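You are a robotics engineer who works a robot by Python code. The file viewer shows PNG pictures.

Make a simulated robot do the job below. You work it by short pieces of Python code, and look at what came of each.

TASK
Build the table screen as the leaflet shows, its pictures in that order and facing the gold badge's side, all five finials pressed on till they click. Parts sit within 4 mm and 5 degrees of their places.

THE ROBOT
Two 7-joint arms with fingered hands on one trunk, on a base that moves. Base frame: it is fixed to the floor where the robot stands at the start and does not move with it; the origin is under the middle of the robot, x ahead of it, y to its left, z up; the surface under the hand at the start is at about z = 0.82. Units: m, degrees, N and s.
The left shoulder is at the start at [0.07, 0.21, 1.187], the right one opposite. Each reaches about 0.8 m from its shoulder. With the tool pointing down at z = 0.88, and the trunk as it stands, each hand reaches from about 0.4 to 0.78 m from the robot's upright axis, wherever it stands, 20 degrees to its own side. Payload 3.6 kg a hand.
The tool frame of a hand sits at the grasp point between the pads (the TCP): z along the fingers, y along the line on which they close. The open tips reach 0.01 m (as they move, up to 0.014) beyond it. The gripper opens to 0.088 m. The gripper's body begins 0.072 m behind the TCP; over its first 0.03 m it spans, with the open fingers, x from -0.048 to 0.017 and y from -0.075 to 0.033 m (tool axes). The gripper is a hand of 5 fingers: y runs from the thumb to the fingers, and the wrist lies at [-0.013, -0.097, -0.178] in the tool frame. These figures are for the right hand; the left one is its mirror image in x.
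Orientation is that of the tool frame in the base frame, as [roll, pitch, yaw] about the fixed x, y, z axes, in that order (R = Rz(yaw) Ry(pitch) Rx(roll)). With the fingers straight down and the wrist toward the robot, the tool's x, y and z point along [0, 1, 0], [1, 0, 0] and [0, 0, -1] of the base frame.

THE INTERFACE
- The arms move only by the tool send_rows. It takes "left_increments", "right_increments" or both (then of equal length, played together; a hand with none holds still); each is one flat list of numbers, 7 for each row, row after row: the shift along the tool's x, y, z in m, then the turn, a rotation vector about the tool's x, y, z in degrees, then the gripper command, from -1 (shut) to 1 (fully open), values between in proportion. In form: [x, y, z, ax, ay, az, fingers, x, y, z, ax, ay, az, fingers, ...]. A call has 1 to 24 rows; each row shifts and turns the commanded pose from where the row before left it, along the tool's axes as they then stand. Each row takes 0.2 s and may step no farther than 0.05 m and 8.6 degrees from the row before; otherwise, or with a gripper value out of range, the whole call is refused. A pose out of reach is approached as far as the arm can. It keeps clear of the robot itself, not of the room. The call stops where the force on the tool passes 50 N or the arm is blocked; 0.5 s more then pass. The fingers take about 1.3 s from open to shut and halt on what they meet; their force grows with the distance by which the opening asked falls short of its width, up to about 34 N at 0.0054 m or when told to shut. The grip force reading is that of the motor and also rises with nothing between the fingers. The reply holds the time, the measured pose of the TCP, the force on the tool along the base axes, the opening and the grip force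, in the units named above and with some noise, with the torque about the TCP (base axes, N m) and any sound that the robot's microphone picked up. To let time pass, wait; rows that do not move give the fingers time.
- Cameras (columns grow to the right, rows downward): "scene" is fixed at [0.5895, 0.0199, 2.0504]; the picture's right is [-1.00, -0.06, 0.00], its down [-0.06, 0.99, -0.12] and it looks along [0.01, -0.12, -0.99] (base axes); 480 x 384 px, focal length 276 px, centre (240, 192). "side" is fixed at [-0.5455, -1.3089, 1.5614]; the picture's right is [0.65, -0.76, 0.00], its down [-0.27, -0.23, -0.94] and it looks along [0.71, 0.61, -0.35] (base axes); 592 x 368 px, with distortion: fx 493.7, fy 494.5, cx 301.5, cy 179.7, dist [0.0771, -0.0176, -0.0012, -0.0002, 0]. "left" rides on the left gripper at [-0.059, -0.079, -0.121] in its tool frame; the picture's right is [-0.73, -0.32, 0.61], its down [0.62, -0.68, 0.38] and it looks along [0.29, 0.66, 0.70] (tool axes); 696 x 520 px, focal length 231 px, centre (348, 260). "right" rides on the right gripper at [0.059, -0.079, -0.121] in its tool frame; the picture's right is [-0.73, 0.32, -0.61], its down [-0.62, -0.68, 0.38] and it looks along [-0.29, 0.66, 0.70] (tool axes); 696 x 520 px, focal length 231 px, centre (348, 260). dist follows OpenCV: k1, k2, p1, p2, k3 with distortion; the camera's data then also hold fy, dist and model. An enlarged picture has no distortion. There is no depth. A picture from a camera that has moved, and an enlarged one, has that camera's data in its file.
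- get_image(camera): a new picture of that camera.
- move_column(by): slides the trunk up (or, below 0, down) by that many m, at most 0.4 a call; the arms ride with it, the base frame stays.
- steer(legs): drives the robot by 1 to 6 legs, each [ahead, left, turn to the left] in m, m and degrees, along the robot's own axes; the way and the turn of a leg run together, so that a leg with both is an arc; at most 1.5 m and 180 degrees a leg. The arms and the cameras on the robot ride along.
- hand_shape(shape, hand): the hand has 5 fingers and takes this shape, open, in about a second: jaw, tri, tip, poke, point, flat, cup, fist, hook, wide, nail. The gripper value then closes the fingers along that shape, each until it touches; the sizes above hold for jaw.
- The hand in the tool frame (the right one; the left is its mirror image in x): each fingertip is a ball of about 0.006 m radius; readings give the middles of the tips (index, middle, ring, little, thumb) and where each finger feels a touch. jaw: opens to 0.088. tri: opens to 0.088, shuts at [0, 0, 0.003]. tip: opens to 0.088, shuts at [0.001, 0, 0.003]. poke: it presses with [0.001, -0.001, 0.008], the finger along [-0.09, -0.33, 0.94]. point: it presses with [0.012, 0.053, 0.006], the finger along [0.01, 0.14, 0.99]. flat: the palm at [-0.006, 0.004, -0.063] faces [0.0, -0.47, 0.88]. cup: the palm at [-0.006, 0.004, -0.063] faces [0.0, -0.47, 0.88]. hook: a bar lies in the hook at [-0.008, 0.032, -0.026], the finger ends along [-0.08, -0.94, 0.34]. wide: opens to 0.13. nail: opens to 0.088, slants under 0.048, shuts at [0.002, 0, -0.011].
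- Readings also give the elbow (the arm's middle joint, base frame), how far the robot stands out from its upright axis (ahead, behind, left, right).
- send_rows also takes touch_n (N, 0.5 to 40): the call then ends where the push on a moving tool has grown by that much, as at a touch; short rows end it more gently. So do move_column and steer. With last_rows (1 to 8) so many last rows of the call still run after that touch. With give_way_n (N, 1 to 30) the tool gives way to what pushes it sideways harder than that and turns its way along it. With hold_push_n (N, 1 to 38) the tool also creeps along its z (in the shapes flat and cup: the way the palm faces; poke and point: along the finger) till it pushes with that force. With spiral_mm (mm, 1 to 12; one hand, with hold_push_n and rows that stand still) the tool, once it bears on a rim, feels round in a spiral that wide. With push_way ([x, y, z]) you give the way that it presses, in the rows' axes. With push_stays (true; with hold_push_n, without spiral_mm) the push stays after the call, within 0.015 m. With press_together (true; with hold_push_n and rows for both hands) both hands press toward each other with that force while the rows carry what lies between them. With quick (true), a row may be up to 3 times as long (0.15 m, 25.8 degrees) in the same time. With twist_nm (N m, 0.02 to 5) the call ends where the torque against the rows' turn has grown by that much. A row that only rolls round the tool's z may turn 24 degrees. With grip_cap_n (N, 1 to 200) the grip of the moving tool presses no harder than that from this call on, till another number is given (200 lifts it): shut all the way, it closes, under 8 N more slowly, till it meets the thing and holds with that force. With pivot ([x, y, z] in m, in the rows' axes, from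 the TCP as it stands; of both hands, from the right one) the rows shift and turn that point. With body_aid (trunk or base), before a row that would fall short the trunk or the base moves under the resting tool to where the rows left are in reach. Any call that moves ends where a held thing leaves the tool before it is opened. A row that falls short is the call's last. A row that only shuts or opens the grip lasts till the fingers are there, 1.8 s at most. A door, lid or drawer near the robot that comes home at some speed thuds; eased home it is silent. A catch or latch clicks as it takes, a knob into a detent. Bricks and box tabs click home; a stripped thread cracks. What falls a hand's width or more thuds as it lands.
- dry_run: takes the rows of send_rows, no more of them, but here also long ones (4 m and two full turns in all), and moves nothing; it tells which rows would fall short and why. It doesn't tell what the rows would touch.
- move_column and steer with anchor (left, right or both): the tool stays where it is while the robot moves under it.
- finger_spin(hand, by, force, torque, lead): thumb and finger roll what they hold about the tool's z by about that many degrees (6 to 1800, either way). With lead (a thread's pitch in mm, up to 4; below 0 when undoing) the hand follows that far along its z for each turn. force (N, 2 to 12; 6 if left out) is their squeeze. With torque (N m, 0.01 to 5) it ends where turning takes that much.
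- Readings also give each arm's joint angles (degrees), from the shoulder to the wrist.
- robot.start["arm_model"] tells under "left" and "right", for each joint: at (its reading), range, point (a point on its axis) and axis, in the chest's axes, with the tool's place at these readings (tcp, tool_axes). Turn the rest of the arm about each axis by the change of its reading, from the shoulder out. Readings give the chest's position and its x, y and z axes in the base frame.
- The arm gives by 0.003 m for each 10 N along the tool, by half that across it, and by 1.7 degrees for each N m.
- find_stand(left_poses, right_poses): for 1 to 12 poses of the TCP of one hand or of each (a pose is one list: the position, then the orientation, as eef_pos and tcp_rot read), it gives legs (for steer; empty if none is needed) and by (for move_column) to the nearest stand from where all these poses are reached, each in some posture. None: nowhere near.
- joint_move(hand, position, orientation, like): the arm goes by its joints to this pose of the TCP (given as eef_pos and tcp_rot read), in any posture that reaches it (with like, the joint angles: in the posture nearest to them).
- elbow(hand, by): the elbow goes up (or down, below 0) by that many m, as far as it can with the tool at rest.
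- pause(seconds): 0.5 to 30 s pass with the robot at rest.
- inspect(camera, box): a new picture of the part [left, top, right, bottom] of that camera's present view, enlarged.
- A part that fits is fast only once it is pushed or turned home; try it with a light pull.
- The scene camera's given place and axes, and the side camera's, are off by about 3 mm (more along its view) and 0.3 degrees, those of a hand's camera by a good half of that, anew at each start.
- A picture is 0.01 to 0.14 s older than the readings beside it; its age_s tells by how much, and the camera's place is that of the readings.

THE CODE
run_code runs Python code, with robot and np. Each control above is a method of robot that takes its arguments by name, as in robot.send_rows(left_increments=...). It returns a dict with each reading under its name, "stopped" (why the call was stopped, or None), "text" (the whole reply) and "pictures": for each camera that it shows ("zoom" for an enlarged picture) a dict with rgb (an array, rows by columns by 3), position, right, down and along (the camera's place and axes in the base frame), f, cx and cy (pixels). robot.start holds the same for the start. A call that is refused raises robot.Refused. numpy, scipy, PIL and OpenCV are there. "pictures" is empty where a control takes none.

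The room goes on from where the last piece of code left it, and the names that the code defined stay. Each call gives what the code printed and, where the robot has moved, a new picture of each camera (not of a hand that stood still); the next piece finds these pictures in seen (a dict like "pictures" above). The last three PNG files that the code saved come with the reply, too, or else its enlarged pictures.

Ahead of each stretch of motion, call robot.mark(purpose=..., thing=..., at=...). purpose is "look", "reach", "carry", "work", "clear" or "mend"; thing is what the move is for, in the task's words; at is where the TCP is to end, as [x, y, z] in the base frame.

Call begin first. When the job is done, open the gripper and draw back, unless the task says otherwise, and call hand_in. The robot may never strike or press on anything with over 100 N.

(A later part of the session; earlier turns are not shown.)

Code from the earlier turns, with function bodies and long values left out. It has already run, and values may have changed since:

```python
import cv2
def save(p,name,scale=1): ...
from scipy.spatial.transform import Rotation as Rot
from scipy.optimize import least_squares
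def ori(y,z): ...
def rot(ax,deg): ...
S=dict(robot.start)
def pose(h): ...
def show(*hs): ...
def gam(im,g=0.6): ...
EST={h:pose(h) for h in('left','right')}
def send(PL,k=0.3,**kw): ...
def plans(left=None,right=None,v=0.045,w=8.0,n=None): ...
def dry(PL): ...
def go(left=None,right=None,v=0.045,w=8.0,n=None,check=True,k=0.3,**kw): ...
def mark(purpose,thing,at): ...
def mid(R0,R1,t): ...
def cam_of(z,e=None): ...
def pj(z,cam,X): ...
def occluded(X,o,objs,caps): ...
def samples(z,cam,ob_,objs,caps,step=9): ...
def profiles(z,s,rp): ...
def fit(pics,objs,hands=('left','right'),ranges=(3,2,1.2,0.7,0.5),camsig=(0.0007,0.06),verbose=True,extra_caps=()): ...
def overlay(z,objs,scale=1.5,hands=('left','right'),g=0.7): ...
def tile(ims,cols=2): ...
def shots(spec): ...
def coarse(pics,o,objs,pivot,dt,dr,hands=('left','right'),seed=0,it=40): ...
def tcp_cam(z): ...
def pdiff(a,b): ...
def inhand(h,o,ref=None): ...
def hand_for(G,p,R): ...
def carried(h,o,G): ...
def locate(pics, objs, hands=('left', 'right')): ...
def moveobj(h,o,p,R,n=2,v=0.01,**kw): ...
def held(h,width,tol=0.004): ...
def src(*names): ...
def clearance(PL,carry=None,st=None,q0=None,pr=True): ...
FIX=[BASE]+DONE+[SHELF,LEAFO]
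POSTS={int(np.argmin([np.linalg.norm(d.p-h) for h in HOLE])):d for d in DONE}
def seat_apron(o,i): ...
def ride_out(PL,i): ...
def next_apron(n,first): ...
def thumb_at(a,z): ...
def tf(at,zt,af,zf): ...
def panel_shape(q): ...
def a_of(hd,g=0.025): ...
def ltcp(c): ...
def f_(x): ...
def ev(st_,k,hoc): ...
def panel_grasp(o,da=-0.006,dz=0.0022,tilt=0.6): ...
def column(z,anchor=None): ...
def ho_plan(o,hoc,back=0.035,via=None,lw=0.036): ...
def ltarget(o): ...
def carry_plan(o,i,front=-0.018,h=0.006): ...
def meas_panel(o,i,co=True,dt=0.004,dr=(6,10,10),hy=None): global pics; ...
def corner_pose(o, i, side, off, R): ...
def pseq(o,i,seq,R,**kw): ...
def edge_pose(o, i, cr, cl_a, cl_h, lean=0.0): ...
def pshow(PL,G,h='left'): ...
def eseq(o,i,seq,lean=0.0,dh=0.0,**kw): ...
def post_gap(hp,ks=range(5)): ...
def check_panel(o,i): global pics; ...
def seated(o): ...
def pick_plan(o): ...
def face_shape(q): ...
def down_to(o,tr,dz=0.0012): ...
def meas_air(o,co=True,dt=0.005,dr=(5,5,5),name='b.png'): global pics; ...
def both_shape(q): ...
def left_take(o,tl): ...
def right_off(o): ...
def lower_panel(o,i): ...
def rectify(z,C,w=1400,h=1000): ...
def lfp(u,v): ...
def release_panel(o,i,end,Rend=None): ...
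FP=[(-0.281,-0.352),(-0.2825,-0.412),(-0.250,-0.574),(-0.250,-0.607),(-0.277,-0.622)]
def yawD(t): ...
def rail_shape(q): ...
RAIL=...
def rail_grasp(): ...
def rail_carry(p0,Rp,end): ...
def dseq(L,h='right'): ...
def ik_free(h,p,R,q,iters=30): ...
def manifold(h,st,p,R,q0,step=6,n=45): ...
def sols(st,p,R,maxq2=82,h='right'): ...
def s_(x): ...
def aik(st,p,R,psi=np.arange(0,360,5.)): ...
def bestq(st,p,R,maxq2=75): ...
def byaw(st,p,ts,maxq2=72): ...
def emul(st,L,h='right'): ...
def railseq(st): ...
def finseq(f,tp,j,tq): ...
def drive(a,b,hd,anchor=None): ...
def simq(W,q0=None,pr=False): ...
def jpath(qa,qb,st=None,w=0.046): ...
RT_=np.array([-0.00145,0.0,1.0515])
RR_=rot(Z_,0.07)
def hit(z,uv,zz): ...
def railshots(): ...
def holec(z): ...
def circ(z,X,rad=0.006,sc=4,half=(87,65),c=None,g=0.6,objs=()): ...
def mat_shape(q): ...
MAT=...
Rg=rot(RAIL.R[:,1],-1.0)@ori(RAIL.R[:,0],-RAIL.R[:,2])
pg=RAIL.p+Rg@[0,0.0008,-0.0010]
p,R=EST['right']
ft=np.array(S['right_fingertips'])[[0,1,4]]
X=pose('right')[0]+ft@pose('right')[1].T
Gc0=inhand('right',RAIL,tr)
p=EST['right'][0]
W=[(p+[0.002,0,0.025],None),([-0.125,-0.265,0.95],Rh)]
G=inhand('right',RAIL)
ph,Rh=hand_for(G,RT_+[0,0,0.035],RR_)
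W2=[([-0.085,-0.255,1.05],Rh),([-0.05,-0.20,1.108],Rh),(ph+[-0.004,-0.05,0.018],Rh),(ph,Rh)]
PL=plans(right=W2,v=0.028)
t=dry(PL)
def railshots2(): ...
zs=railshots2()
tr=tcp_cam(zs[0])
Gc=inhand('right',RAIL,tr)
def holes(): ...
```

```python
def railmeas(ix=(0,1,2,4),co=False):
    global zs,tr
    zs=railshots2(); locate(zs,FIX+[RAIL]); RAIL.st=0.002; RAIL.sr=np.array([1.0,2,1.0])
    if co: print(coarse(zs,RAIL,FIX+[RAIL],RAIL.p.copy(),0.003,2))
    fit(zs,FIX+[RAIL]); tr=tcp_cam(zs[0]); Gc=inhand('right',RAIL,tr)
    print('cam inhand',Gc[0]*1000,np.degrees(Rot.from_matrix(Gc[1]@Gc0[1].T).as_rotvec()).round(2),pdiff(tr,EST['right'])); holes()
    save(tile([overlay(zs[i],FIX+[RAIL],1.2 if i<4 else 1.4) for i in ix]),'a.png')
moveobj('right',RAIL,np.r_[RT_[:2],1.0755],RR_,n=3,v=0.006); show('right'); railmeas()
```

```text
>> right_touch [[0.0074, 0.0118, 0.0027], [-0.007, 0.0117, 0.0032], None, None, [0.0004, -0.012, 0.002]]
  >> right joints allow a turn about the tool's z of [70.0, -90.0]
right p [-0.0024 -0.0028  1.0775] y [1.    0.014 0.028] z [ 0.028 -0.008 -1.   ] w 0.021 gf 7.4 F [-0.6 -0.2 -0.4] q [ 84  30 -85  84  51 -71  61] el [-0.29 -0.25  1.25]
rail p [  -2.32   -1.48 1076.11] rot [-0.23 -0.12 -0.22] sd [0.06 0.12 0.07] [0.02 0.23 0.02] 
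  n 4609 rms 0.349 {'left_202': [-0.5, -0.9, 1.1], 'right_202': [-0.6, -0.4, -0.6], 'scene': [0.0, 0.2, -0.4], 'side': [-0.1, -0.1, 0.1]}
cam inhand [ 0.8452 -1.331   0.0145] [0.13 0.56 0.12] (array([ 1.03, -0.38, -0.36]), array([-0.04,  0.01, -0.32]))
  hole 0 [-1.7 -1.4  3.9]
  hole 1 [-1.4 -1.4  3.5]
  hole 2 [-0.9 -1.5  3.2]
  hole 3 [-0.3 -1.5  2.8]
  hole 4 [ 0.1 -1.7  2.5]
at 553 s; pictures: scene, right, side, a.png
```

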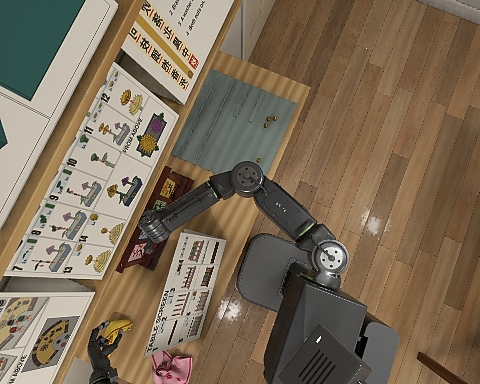

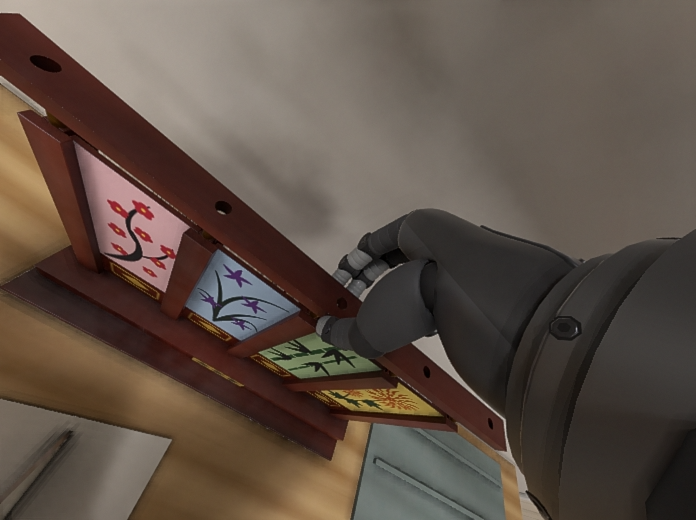

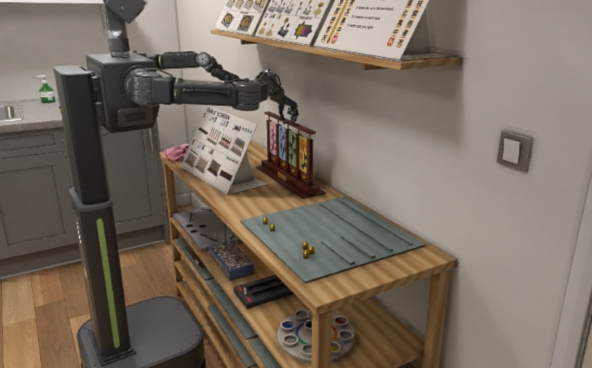

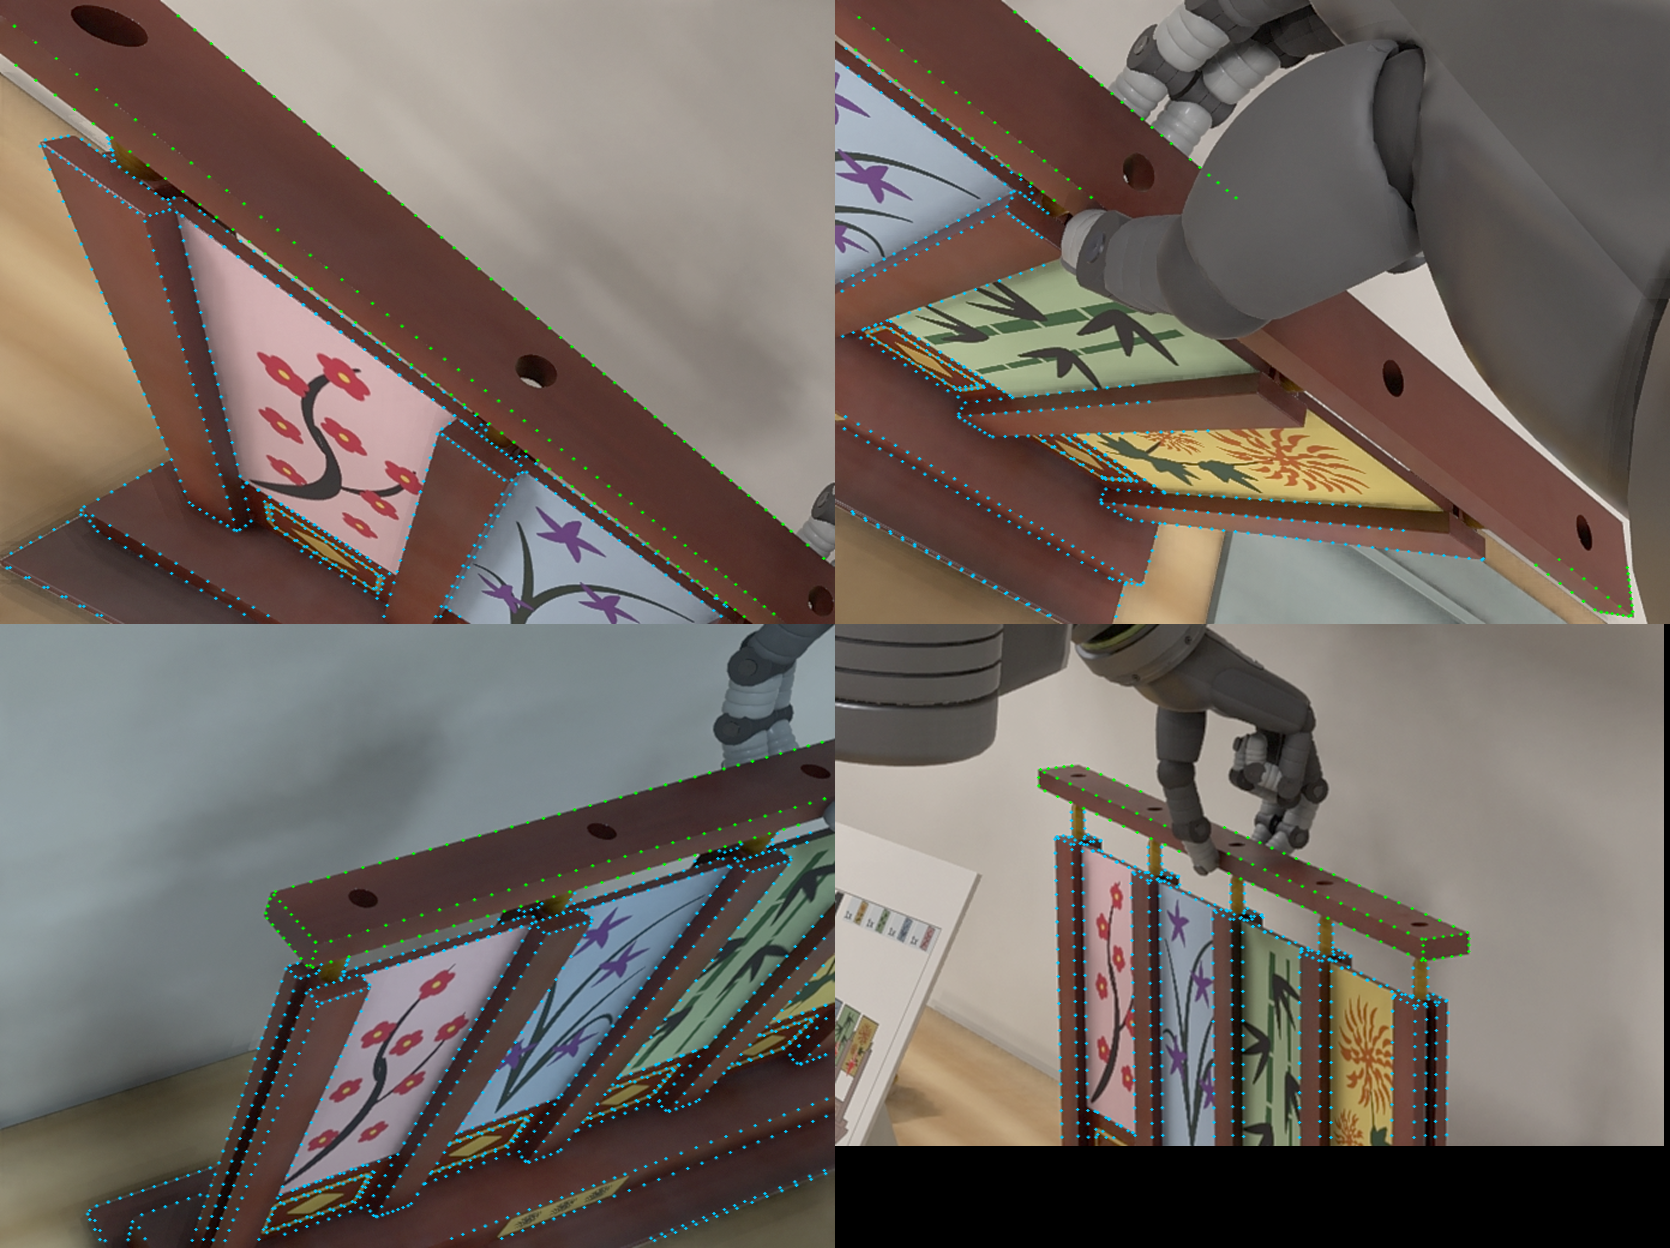

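```python
G=inhand('right',RAIL); Rt=mid(RAIL.R,RR_,0.7); pt=RAIL.p+0.8*(RT_-RAIL.p)
rows=[hand_for(G,np.r_[pt[:2],z],Rt)+(0.0,) for z in (1.0752,1.0738,1.0715,1.069,1.0665,1.0645)]
r=send({'right':rows},k=0,touch_n=3.0); carried('right',RAIL,G); show('right'); railmeas()
```

```text
>> right_touch [[0.007, 0.0119, 0.0025], [-0.0073, 0.0121, 0.0032], None, None, [0.0009, -0.0115, 0.0025]]
  >> right joints allow a turn about the tool's z of [70.0, -90.0]
right p [-0.0019 -0.0016  1.0657] y [0.999 0.023 0.03 ] z [ 0.03 -0.01 -1.  ] w 0.021 gf 7.4 F [ 0.3  1.2 -1. ] q [ 83  30 -86  83  50 -70  61] el [-0.29 -0.24  1.25]
rail p [  -1.73   -0.13 1064.23] rot [-1.26 -0.97  0.15] sd [0.06 0.11 0.07] [0.02 0.24 0.02] 
  n 4020 rms 0.345 {'left_203': [-0.6, -0.9, 1.0], 'right_203': [-0.6, -0.3, -0.5], 'scene': [0.1, 0.2, -0.4], 'side': [-0.2, -0.2, -0.0]}
cam inhand [ 1.0078 -1.5002  0.1042] [-0.66 -0.42  0.1 ] (array([ 1.09, -0.37, -0.54]), array([-0.26, -0.11, -0.15]))
  hole 0 [ 0.1 -0.1 -4.8]
  hole 1 [-0.2 -0.1 -6.8]
  hole 2 [-0.3 -0.2 -8.7]
  hole 3 [ -0.2  -0.3 -10.6]
  hole 4 [ -0.4  -0.4 -12.5]
at 555 s; pictures: scene, right, side, a.png
```

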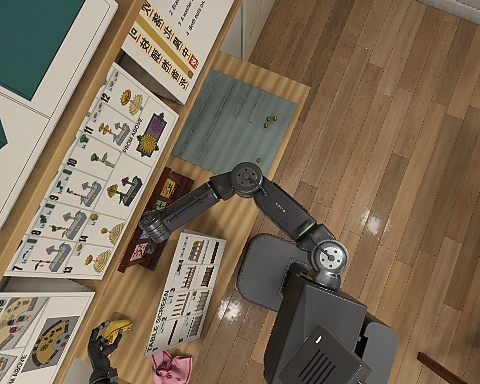

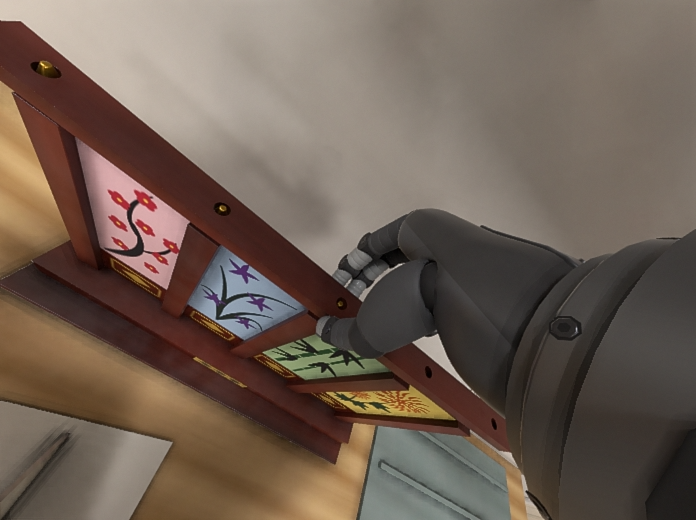

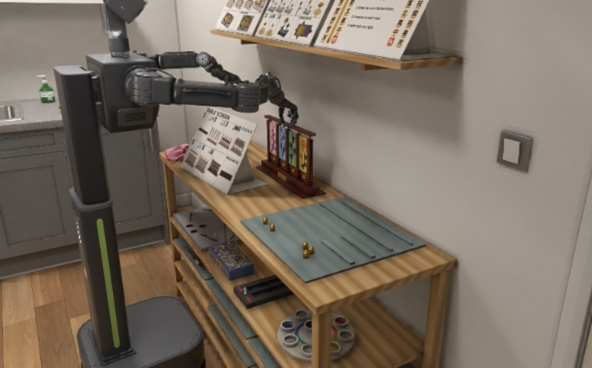

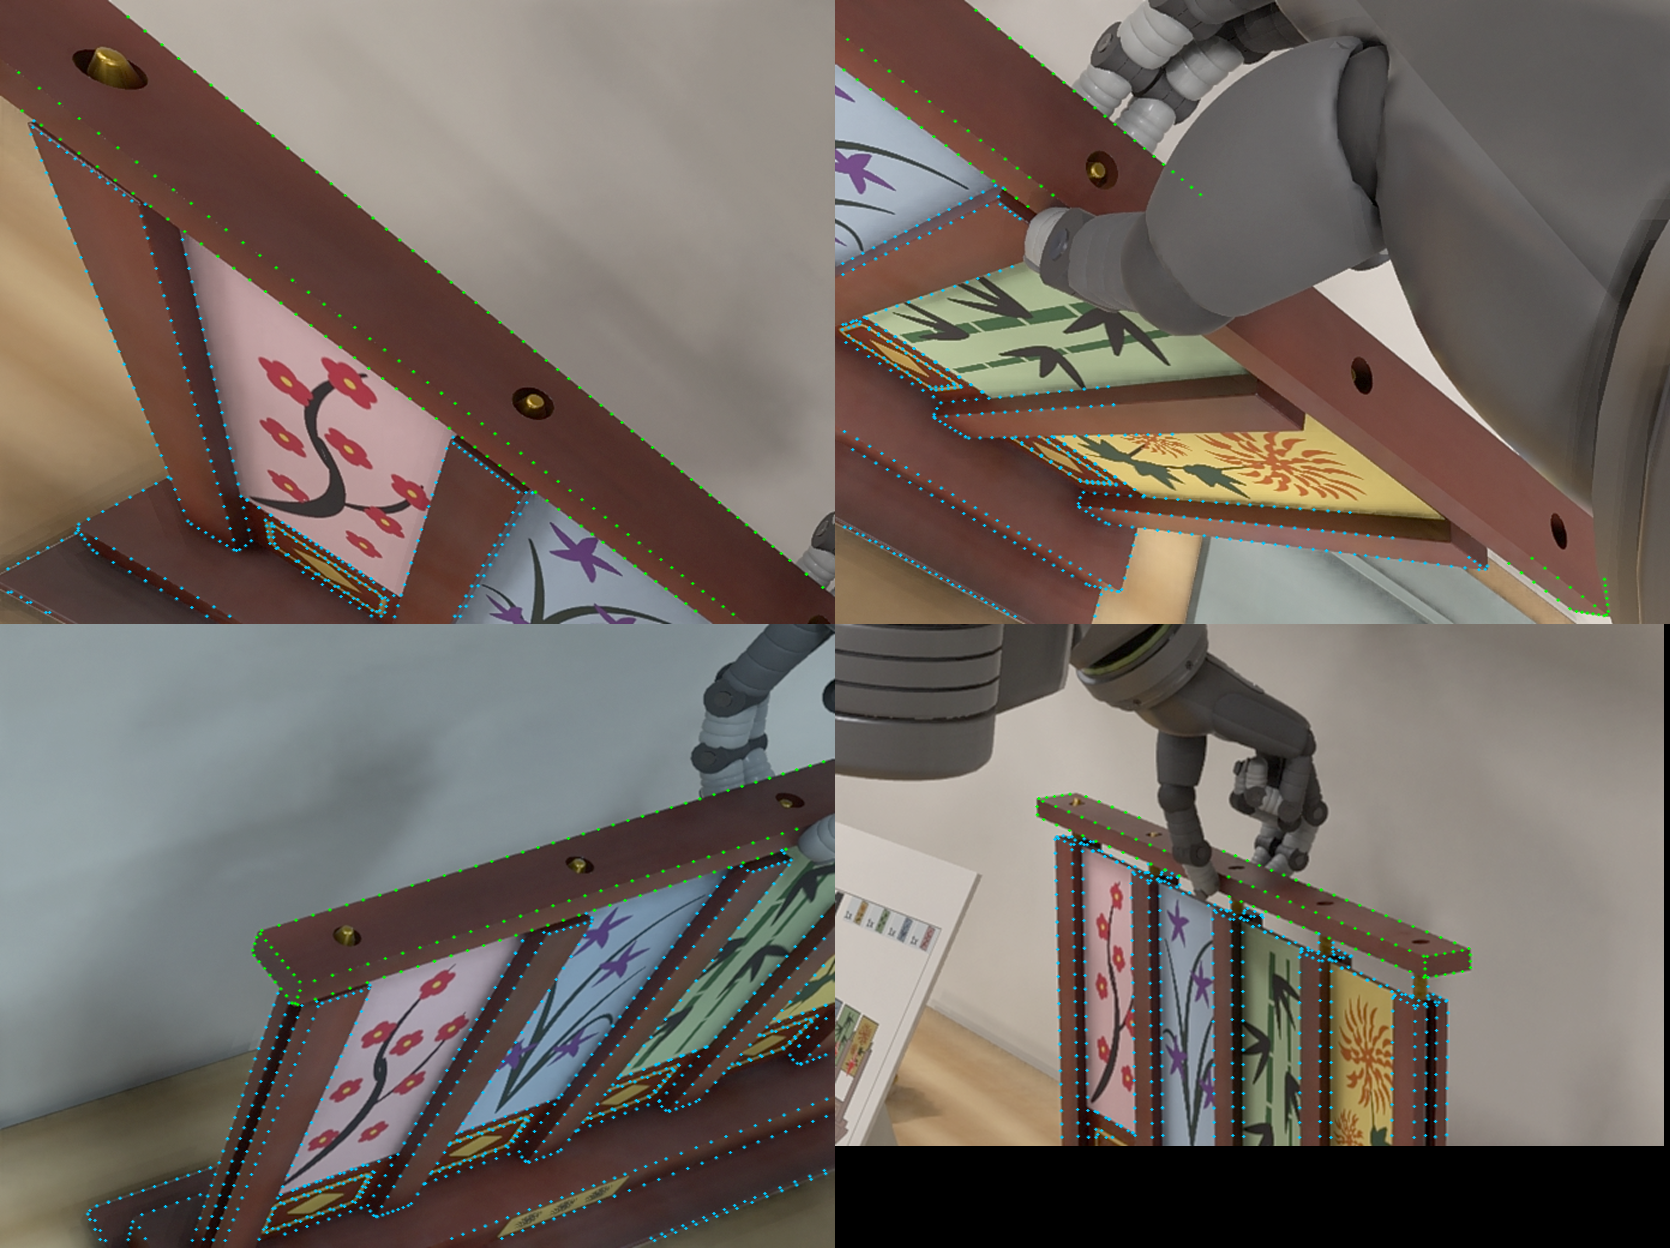

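```python
G=inhand('right',RAIL); R0_=RAIL.R.copy(); p0_=RAIL.p.copy()
rows=[hand_for(G,np.r_[(p0_+f*(RT_-p0_))[:2],z],mid(R0_,RR_,0.8*f))+(0.0,) for z,f in ((1.0615,0.5),(1.058,1),(1.055,1),(1.0525,1),(1.0505,1),(1.049,1))]
r=send({'right':rows},k=0,touch_n=3.0); show('right'); RAIL.p=RT_.copy(); RAIL.R=RR_.copy(); railmeas()
```

```text
STOPPED: stopped in row 6 (right hand): the force on the tool changed by as much as was asked; the commanded pose now lies on the row's line, as far along as the tool got
  >> right_touch [[0.0066, 0.0113, 0.0032], [-0.0064, 0.011, 0.003], None, None, [0.0002, -0.0123, 0.0029]]
  >> right joints allow a turn about the tool's z of [70.0, -90.0]
  >> stopped in row 6 (right hand) the force on the tool changed by as much as was asked; the commanded pose now lies on the row's line, as far along as the tool got
right p [-0.0018 -0.0018  1.0524] y [1.    0.022 0.016] z [ 0.015  0.013 -1.   ] w 0.0212 gf 7.6 F [ 0.6 -0.7  0.1] q [ 81  30 -85  82  50 -68  61] el [-0.29 -0.24  1.24]
rail p [  -1.02    0.19 1051.92] rot [-0.   -0.25  0.16] sd [0.06 0.11 0.1 ] [0.03 0.26 0.02] 
  n 3475 rms 0.347 {'left_204': [-0.6, -1.0, 1.1], 'right_204': [-0.6, 0.0, 0.4], 'scene': [0.1, 0.1, -0.4], 'side': [-0.1, -0.3, 0.3]}
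cam inhand [ 0.9677 -1.563  -0.3525] [-0.58 -0.33  0.11] (array([ 2.37,  1.04, -0.81]), array([-0.16, -0.12, -0.11]))
  hole 0 [  0.8   0.3 -21. ]
  hole 1 [  0.5   0.3 -21. ]
  hole 2 [  0.4   0.2 -21. ]
  hole 3 [  0.4   0.2 -21. ]
  hole 4 [  0.2   0.  -21. ]
at 557 s; pictures: scene, right, side, a.png
```

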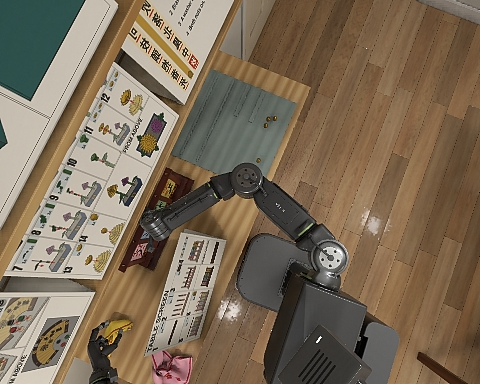

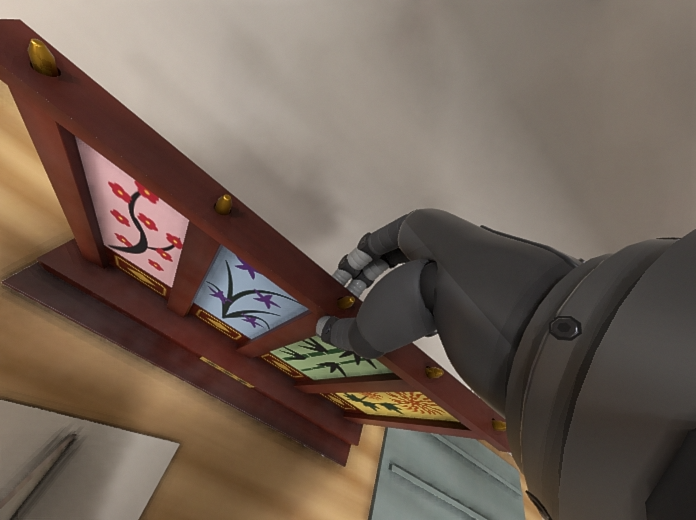

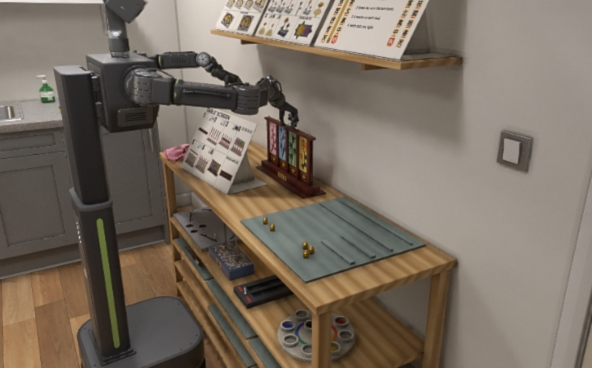

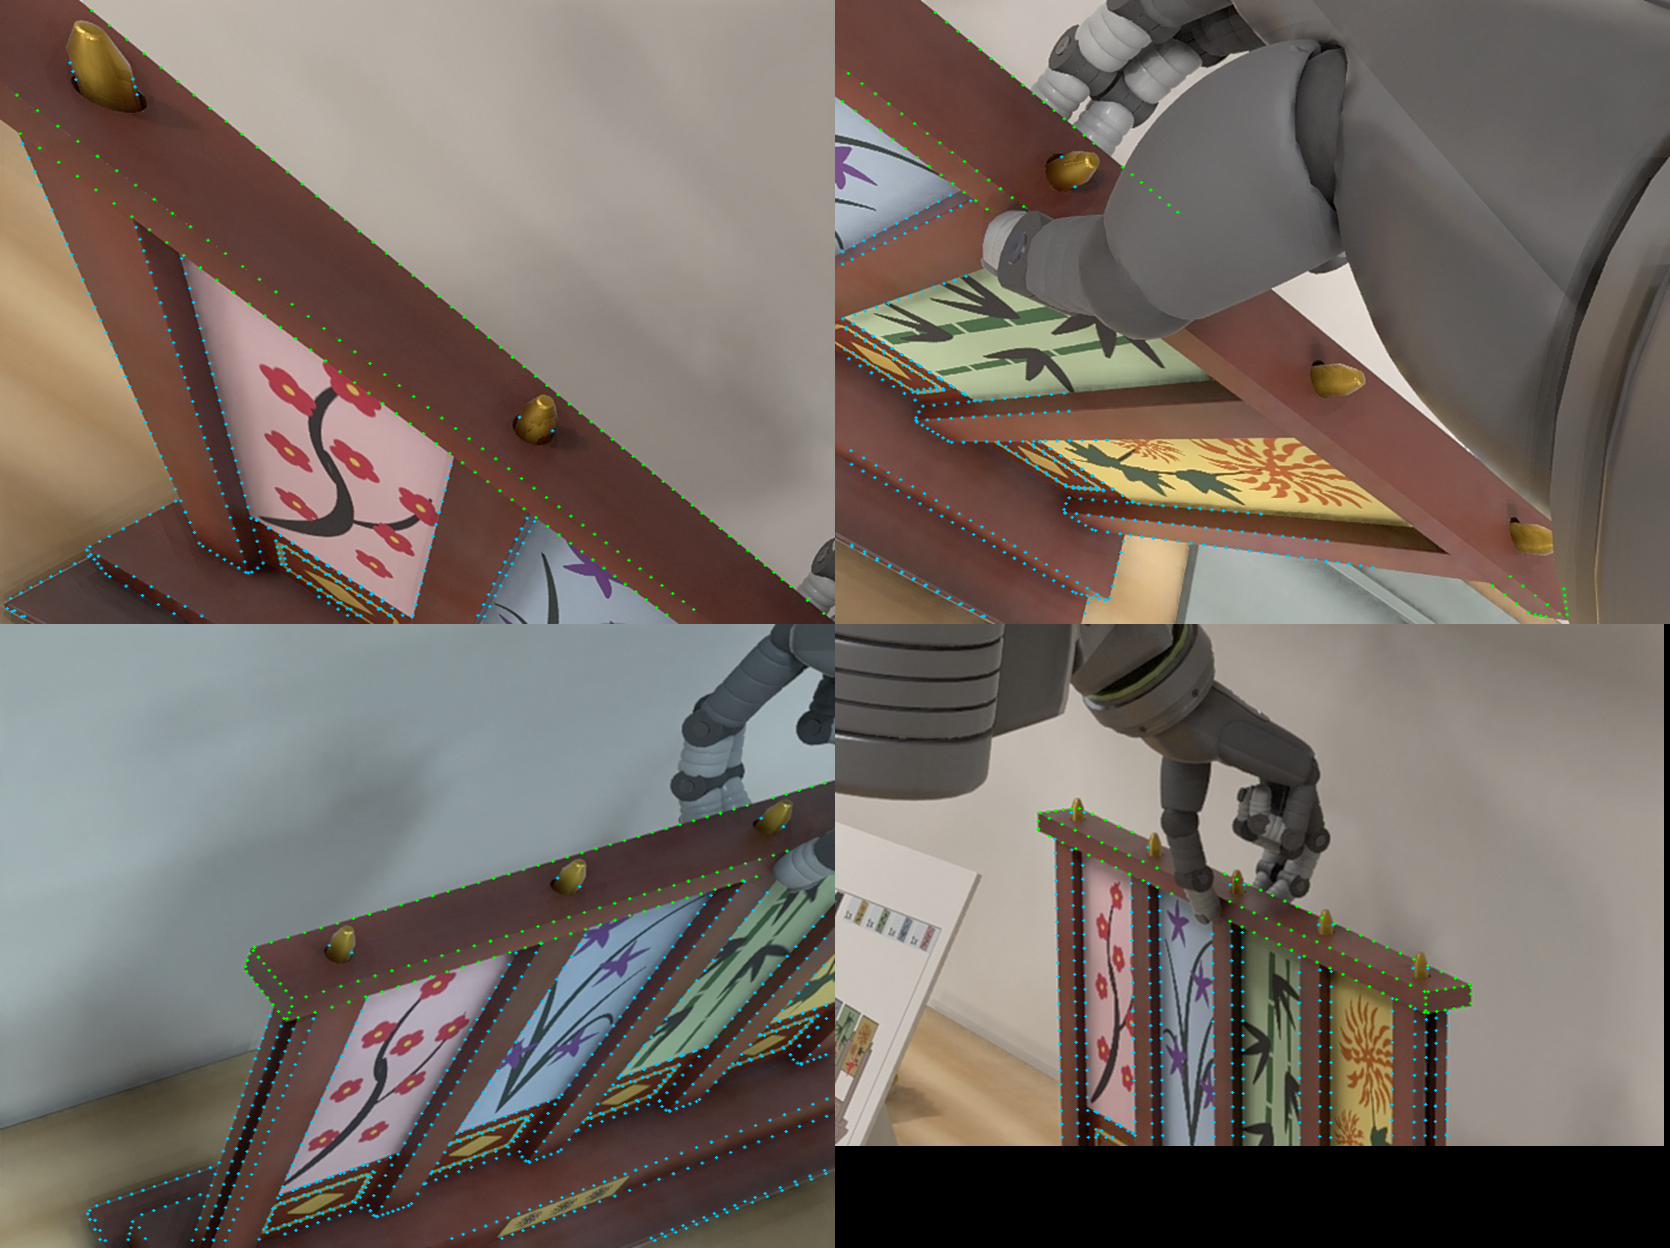

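```python
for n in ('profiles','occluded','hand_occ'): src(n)
RAIL.st=None; FIX.append(RAIL)
zf=shots([('side',[-0.28,-0.38,0.84],6),('side',[-0.26,-0.60,0.84],6),('scene',[-0.28,-0.38,0.84],6),('scene',[-0.26,-0.60,0.84],6)])
save(tile([circ(zf[0],np.array([[-0.281,-0.352,0.84]]),0.0003,8,(45,45)),circ(zf[1],np.array([[-0.277,-0.622,0.84]]),0.0003,8,(45,45)),circ(zf[2],np.array([[-0.281,-0.352,0.84]]),0.0003,8,(45,45)),circ(zf[3],np.array([[-0.26,-0.6,0.84]]),0.0003,8,(45,45))]),'a.png')
```

```text
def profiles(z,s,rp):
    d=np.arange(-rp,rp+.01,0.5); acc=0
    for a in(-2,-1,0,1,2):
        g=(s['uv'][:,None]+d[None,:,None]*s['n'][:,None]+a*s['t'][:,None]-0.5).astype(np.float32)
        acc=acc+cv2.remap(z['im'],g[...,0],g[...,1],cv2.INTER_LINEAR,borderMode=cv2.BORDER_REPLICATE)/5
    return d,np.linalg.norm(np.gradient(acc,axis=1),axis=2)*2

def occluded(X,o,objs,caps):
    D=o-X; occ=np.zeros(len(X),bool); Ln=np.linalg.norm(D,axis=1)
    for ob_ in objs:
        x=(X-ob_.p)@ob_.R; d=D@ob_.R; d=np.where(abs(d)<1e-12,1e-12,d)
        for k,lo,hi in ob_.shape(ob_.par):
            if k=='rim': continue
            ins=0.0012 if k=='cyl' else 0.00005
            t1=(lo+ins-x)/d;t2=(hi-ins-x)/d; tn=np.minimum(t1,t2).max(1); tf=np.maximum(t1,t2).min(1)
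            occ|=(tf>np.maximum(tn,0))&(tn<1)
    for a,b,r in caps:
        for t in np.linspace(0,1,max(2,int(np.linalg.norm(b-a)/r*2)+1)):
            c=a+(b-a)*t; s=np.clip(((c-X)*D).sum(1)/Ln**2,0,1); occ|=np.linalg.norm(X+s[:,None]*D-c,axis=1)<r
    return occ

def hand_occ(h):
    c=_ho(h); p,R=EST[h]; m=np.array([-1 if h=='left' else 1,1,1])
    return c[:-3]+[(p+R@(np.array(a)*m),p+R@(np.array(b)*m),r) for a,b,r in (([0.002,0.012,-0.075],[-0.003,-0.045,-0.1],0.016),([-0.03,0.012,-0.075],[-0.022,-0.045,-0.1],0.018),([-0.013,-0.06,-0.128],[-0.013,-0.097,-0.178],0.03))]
at 557 s; pictures: a.png
```

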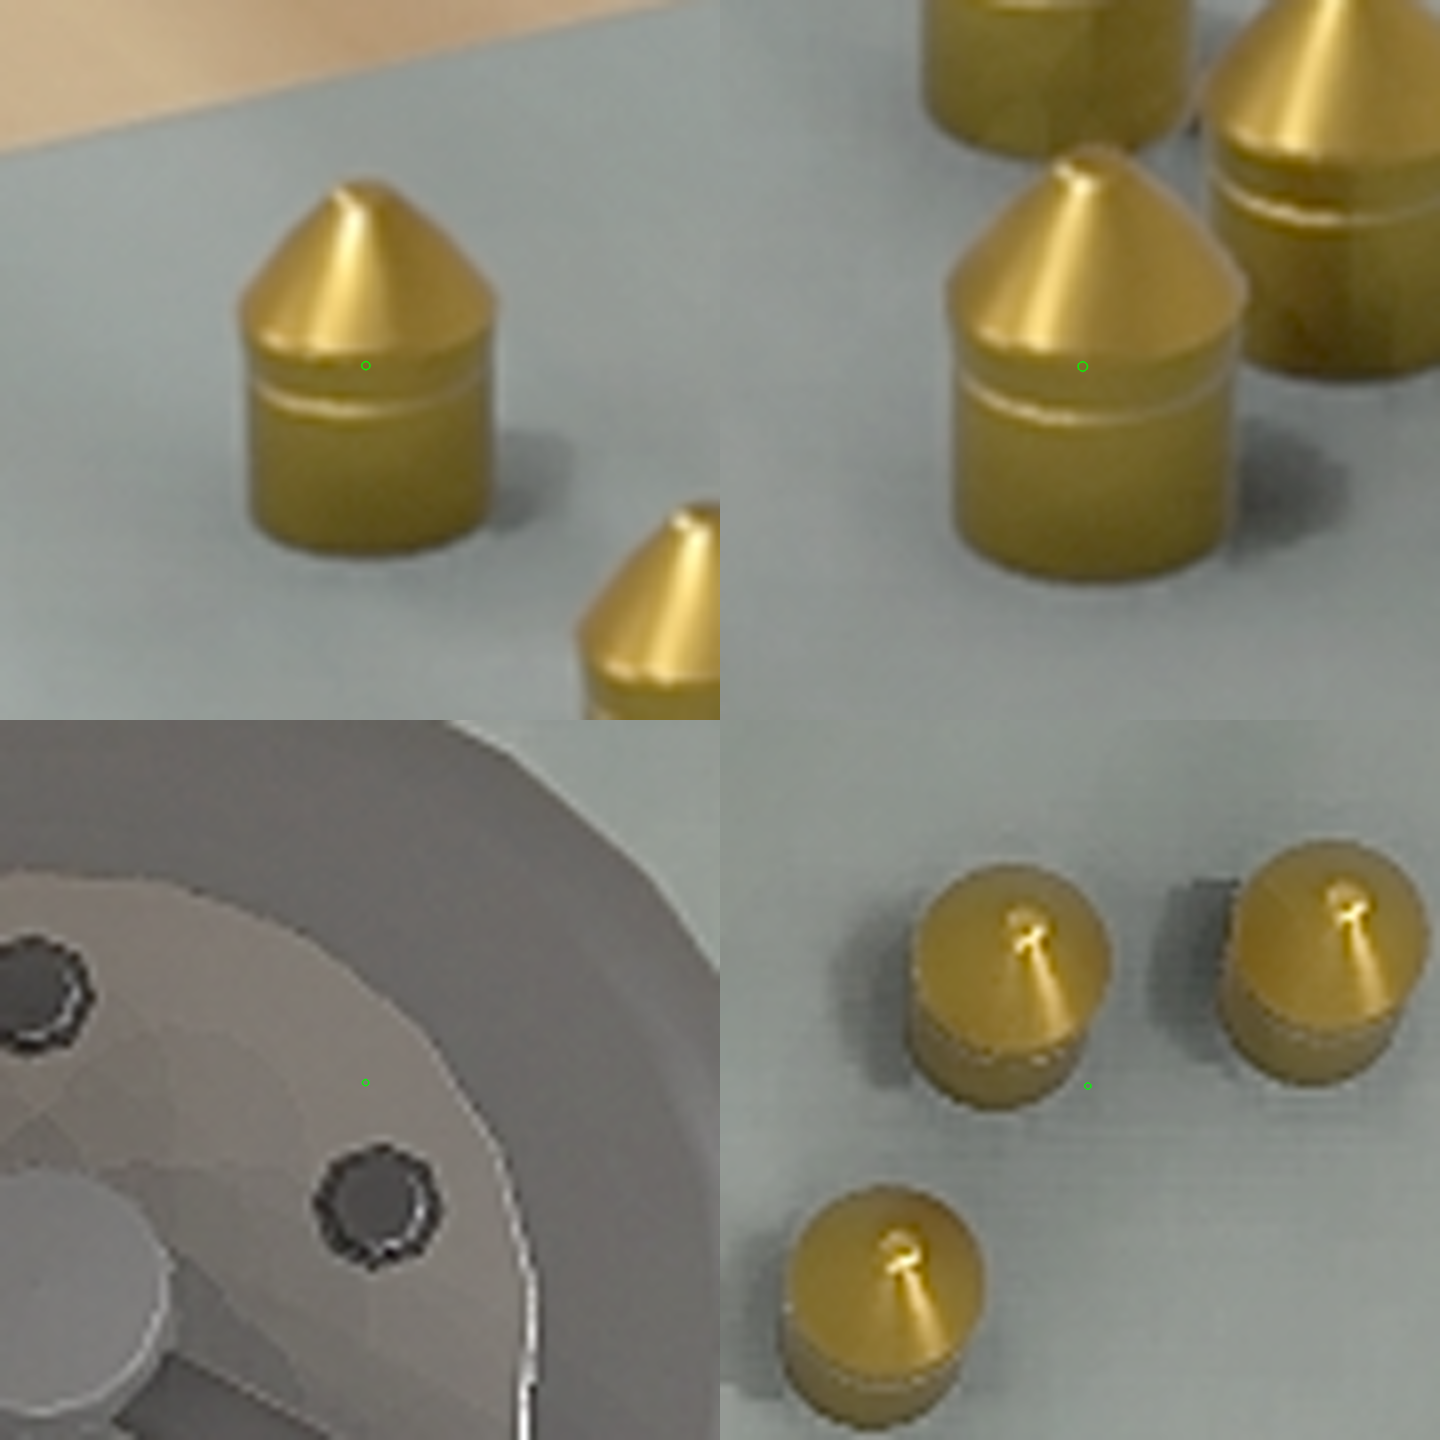

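```python
FPAR=np.array([0.009,0.012,0.0095,0.016,0.002,0.026])
ANG=np.linspace(0,2*np.pi,64,endpoint=False)
def rings(par): return np.array([[par[0],0],[par[0],par[1]],[par[2],par[3]],[par[4],par[5]]])
def ringpts(par):
    r=rings(par); return np.stack([r[:,0,None]*np.cos(ANG),r[:,0,None]*np.sin(ANG),r[:,1,None]*np.ones(64)],-1).reshape(-1,3)
class Fin:
    def __init__(s,name,p): s.name=name; s.p=np.array(p,float); s.R=np.eye(3); s.par=FPAR.copy()
    def w(s,x): return s.p+np.array(x)@s.R.T
def fhulls(z,cam,o):
    uv,dp=pj(z,cam,o.w(ringpts(o.par))); return uv,dp,[64*k+cv2.convexHull(uv[64*k:64*k+128].astype(np.float32),returnPoints=False)[:,0] for k in range(3)]
def fsamples(z,cam,o,others=(),caps=(),objs=(),step=4):
    uv,dp,H=fhulls(z,cam,o); out=[]
    if dp.min()<0.02: return None
    polys=[uv[h].astype(np.float32) for h in H]; front=[]
    for b in others:
        if b is not o and np.linalg.norm(b.p-cam[0])<np.linalg.norm(o.p-cam[0]):
            u2,d2,H2=fhulls(z,cam,b)
            if d2.min()>0.02: front+=[u2[h].astype(np.float32) for h in H2]
    Hh,Ww=z['rgb'].shape[:2]
    for k,h in enumerate(H):
        acc=0
        for i,j in zip(h,np.roll(h,-1)):
            L=np.linalg.norm(uv[j]-uv[i])
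            if L<1e-6: continue
            t=(uv[j]-uv[i])/L
            while acc<L:
                f=acc/L; u=uv[i]+f*(uv[j]-uv[i]); acc+=step
                if not(6<u[0]<Ww-6 and 6<u[1]<Hh-6): continue
                if any(cv2.pointPolygonTest(polys[m],(float(u[0]),float(u[1])),True)>(0.05 if m>k else -0.05) for m in range(3) if m!=k): continue
                if any(cv2.pointPolygonTest(P,(float(u[0]),float(u[1])),True)>-2 for P in front): continue
                out.append((i,j,f,*u,*t,dp[i]))
            acc-=L
    if not out: return None
    A=np.array(out); i,j,f=A[:,0].astype(int),A[:,1].astype(int),A[:,2:3]; P=ringpts(o.par); X=o.w(P[i]*(1-f)+P[j]*f)
    ok=~occluded(X,cam[0],objs,caps)
    if not ok.any(): return None
    A=A[ok]; return dict(i=i[ok],j=j[ok],f=f[ok],uv=A[:,3:5],t=A[:,5:7],n=np.c_[-A[:,6],A[:,5]],dp=A[:,7])
def tipcaps(h,ref=None,rad=0.0078):
    p,R=ref or EST[h]; ft=np.array(S[h+'_fingertips']); C=[]
    for k in(0,1): C.append((p+R@ft[k],p+R@(ft[k]+[0,0.012,-0.016]),rad)); C.append((p+R@(ft[k]+[0,0.012,-0.016]),p+R@(ft[k]+[0,0.02,-0.04]),rad+0.001))
    C.append((p+R@ft[4],p+R@(ft[4]+[0,-0.008,-0.016]),rad+0.001)); C.append((p+R@(ft[4]+[0,-0.008,-0.016]),p+R@(ft[4]+[0,-0.016,-0.05]),0.0115))
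    return C
def ffit(pics,o,st=0.003,sr=0.01,sp=None,others=(),caps=(),objs=(),ranges=(3,2,1.2,0.7,0.5),verbose=True):
    p0,R0,par0=o.p.copy(),o.R.copy(),o.par.copy(); sg=np.r_[np.ones(3)*st,np.ones(2)*np.radians(sr),np.ones(6)*(sp or 1e-7)]; x=np.zeros(11); cams=[cam_of(z) for z in pics]
    def ap(x): o.p=p0+x[:3]; Rr=Rot.from_rotvec([x[3],x[4],0]).as_matrix(); o.R=Rr@R0; o.p=o.p+(R0-o.R)@[0,0,0.01]; o.par=par0+x[5:]
    for rg in ranges:
        ap(x); M=[]
        for z,cam in zip(pics,cams):
            s=fsamples(z,cam,o,others,caps,objs,step=max(3,0.0008*z['f']/np.linalg.norm(o.p-cam[0])))
            if s is None: continue
            rr=np.maximum(rg*1e-3*z['f']/s['dp'],1.6); d,g=profiles(z,s,min(60,np.ceil(rr.max())+2))
            pk=np.zeros_like(g,bool); pk[:,1:-1]=(g[:,1:-1]>=g[:,:-2])&(g[:,1:-1]>=g[:,2:])
            sc=np.sqrt(g)*pk*np.exp(-0.5*(d[None]/rr[:,None])**2)*(abs(d[None])<=rr[:,None]); j=np.clip(sc.argmax(1),1,len(d)-2); k=np.arange(len(j))
            ok=(sc.max(1)>0)&(g[k,j]>2.0); den=g[k,j-1]-2*g[k,j]+g[k,j+1]; off=d[j]+0.25*(g[k,j-1]-g[k,j+1])/np.minimum(den,-1e-6)
            sig=np.hypot(0.4,0.00015*z['f']/s['dp'])/(np.minimum(1,g[k,j]/8)**0.5+1e-6)*max(1,rg/0.8)
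            if ok.any(): M.append((z,cam,s['i'][ok],s['j'][ok],s['f'][ok],s['n'][ok],(s['uv']+off[:,None]*s['n'])[ok],sig[ok]))
        def rs(y):
            ap(y*sg); r=[y]; P=ringpts(o.par)
            for z,cam,i,j,f,n,tg,sig in M:
                e=((pj(z,cam,o.w(P[i]*(1-f)+P[j]*f))[0]-tg)*n).sum(1)/sig; r.append(0.5*np.sign(e)*np.sqrt(np.log1p(e*e)))
            return np.concatenate(r)
        s=least_squares(rs,x/sg,max_nfev=15,diff_step=None); x=s.x*sg
    ap(x); sd=np.sqrt(np.diag(np.linalg.inv(s.jac.T@s.jac)))*sg
    if verbose: print(o.name,(o.p*1000).round(2),'axis',np.degrees(o.R[:2,2]).round(1),'sd',(sd[:3]*1000).round(2),np.degrees(sd[3:5]).round(1),'n',[len(m[2]) for m in M],'rms',np.sqrt((s.fun[11:]**2).mean()).round(2),(o.par*1000).round(2) if sp else '')
def fover(z,L,at=None,size=560,half=0.03,caps=(),objs=(),g=0.65,pts=()):
    cam=cam_of(z); c,d=pj(z,cam,np.array([at if at is not None else L[0].w([0,0,0.01])])); r=half*z['f']/d[0]; sc=size/2/r; M=np.array([[sc,0,size/2-sc*(c[0][0]-0.5)-0.5],[0,sc,size/2-sc*(c[0][1]-0.5)-0.5]])
    im=cv2.warpAffine(gam(z['rgb'],g),M,(size,size),flags=cv2.INTER_CUBIC); tf=lambda u:tuple(int(round(t*8)) for t in (u-c[0])*sc+size/2-0.5)
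    for o in L:
        s=fsamples(z,cam,o,L,caps,objs,step=max(1.0,9/sc))
        if s is not None:
            for u in s['uv']: cv2.circle(im,tf(u),9,(0,255,0),-1,cv2.LINE_AA,3)
    for o in objs:
        s=samples(z,cam,o,list(objs),list(caps),step=max(2,12/sc))
        if s is not None:
            for u in s['uv']: cv2.circle(im,tf(u),8,(0,200,255),-1,cv2.LINE_AA,3)
    for X,rad in pts:
        u,dd=pj(z,cam,np.array([X])); cv2.circle(im,tf(u[0]),max(8,int(8*rad*z['f']*sc/dd[0])),(255,0,255),1,cv2.LINE_AA,3)
    return im
FN=[Fin('F%d'%(i+1),[*FP[i],0.829]) for i in range(5)]
for o in FN[2:]: ffit([zf[1],zf[3]],o,st=np.array([0.004,0.004,0.0002]),sp=0.001,others=FN,ranges=(4,3,2,1.2,0.7,0.5))
FPAR=np.mean([o.par for o in FN[2:]],0); print(FPAR*1000)
for o in FN: o.par=FPAR.copy(); o.p[2]=0.829; ffit([zf[0]] if o in FN[:2] else [zf[1],zf[3]],o,st=np.array([0.004,0.004,0.00005]),others=FN,ranges=(4,3,2,1.2,0.7,0.5))
save(tile([fover(zf[0],FN,[-0.282,-0.38,0.84],half=0.04),fover(zf[1],FN,[-0.26,-0.6,0.84],half=0.04),fover(zf[3],FN,[-0.26,-0.6,0.84],half=0.04)],3),'a.png')
```

```text
F3 [-250.28 -572.91  828.91] axis [-0. -0.] sd [0.12 0.19 0.17] [0. 0.] n [40, 30] rms 0.26 [ 8.82 11.96  9.15 15.93  1.51 25.37]
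F4 [-248.95 -606.97  828.87] axis [-0. -0.] sd [0.13 0.18 0.16] [0. 0.] n [43, 29] rms 0.31 [ 8.87 11.97  9.11 15.83  1.56 25.6 ]
F5 [-275.64 -621.21  828.89] axis [-0. -0.] sd [0.13 0.17 0.15] [0. 0.] n [50, 30] rms 0.28 [ 8.94 11.95  9.26 15.6   1.6  25.36]
[ 8.8801 11.9611  9.1705 15.7836  1.5576 25.4442]
F1 [-280.81 -352.07  829.  ] axis [-0. -0.] sd [0.19 0.33 0.05] [0. 0.] n [45] rms 0.28 
F2 [-283.27 -411.63  829.  ] axis [-0. -0.] sd [0.18 0.32 0.05] [0. 0.] n [46] rms 0.31 
F3 [-250.29 -572.92  828.99] axis [-0. -0.] sd [0.12 0.17 0.05] [0. 0.] n [44, 29] rms 0.3 
F4 [-248.96 -606.95  828.99] axis [-0. -0.] sd [0.13 0.16 0.05] [0. 0.] n [43, 29] rms 0.35 
F5 [-275.68 -621.24  828.98] axis [-0. -0.] sd [0.12 0.16 0.05] [0. 0.] n [51, 30] rms 0.32
at 557 s; pictures: a.png
```

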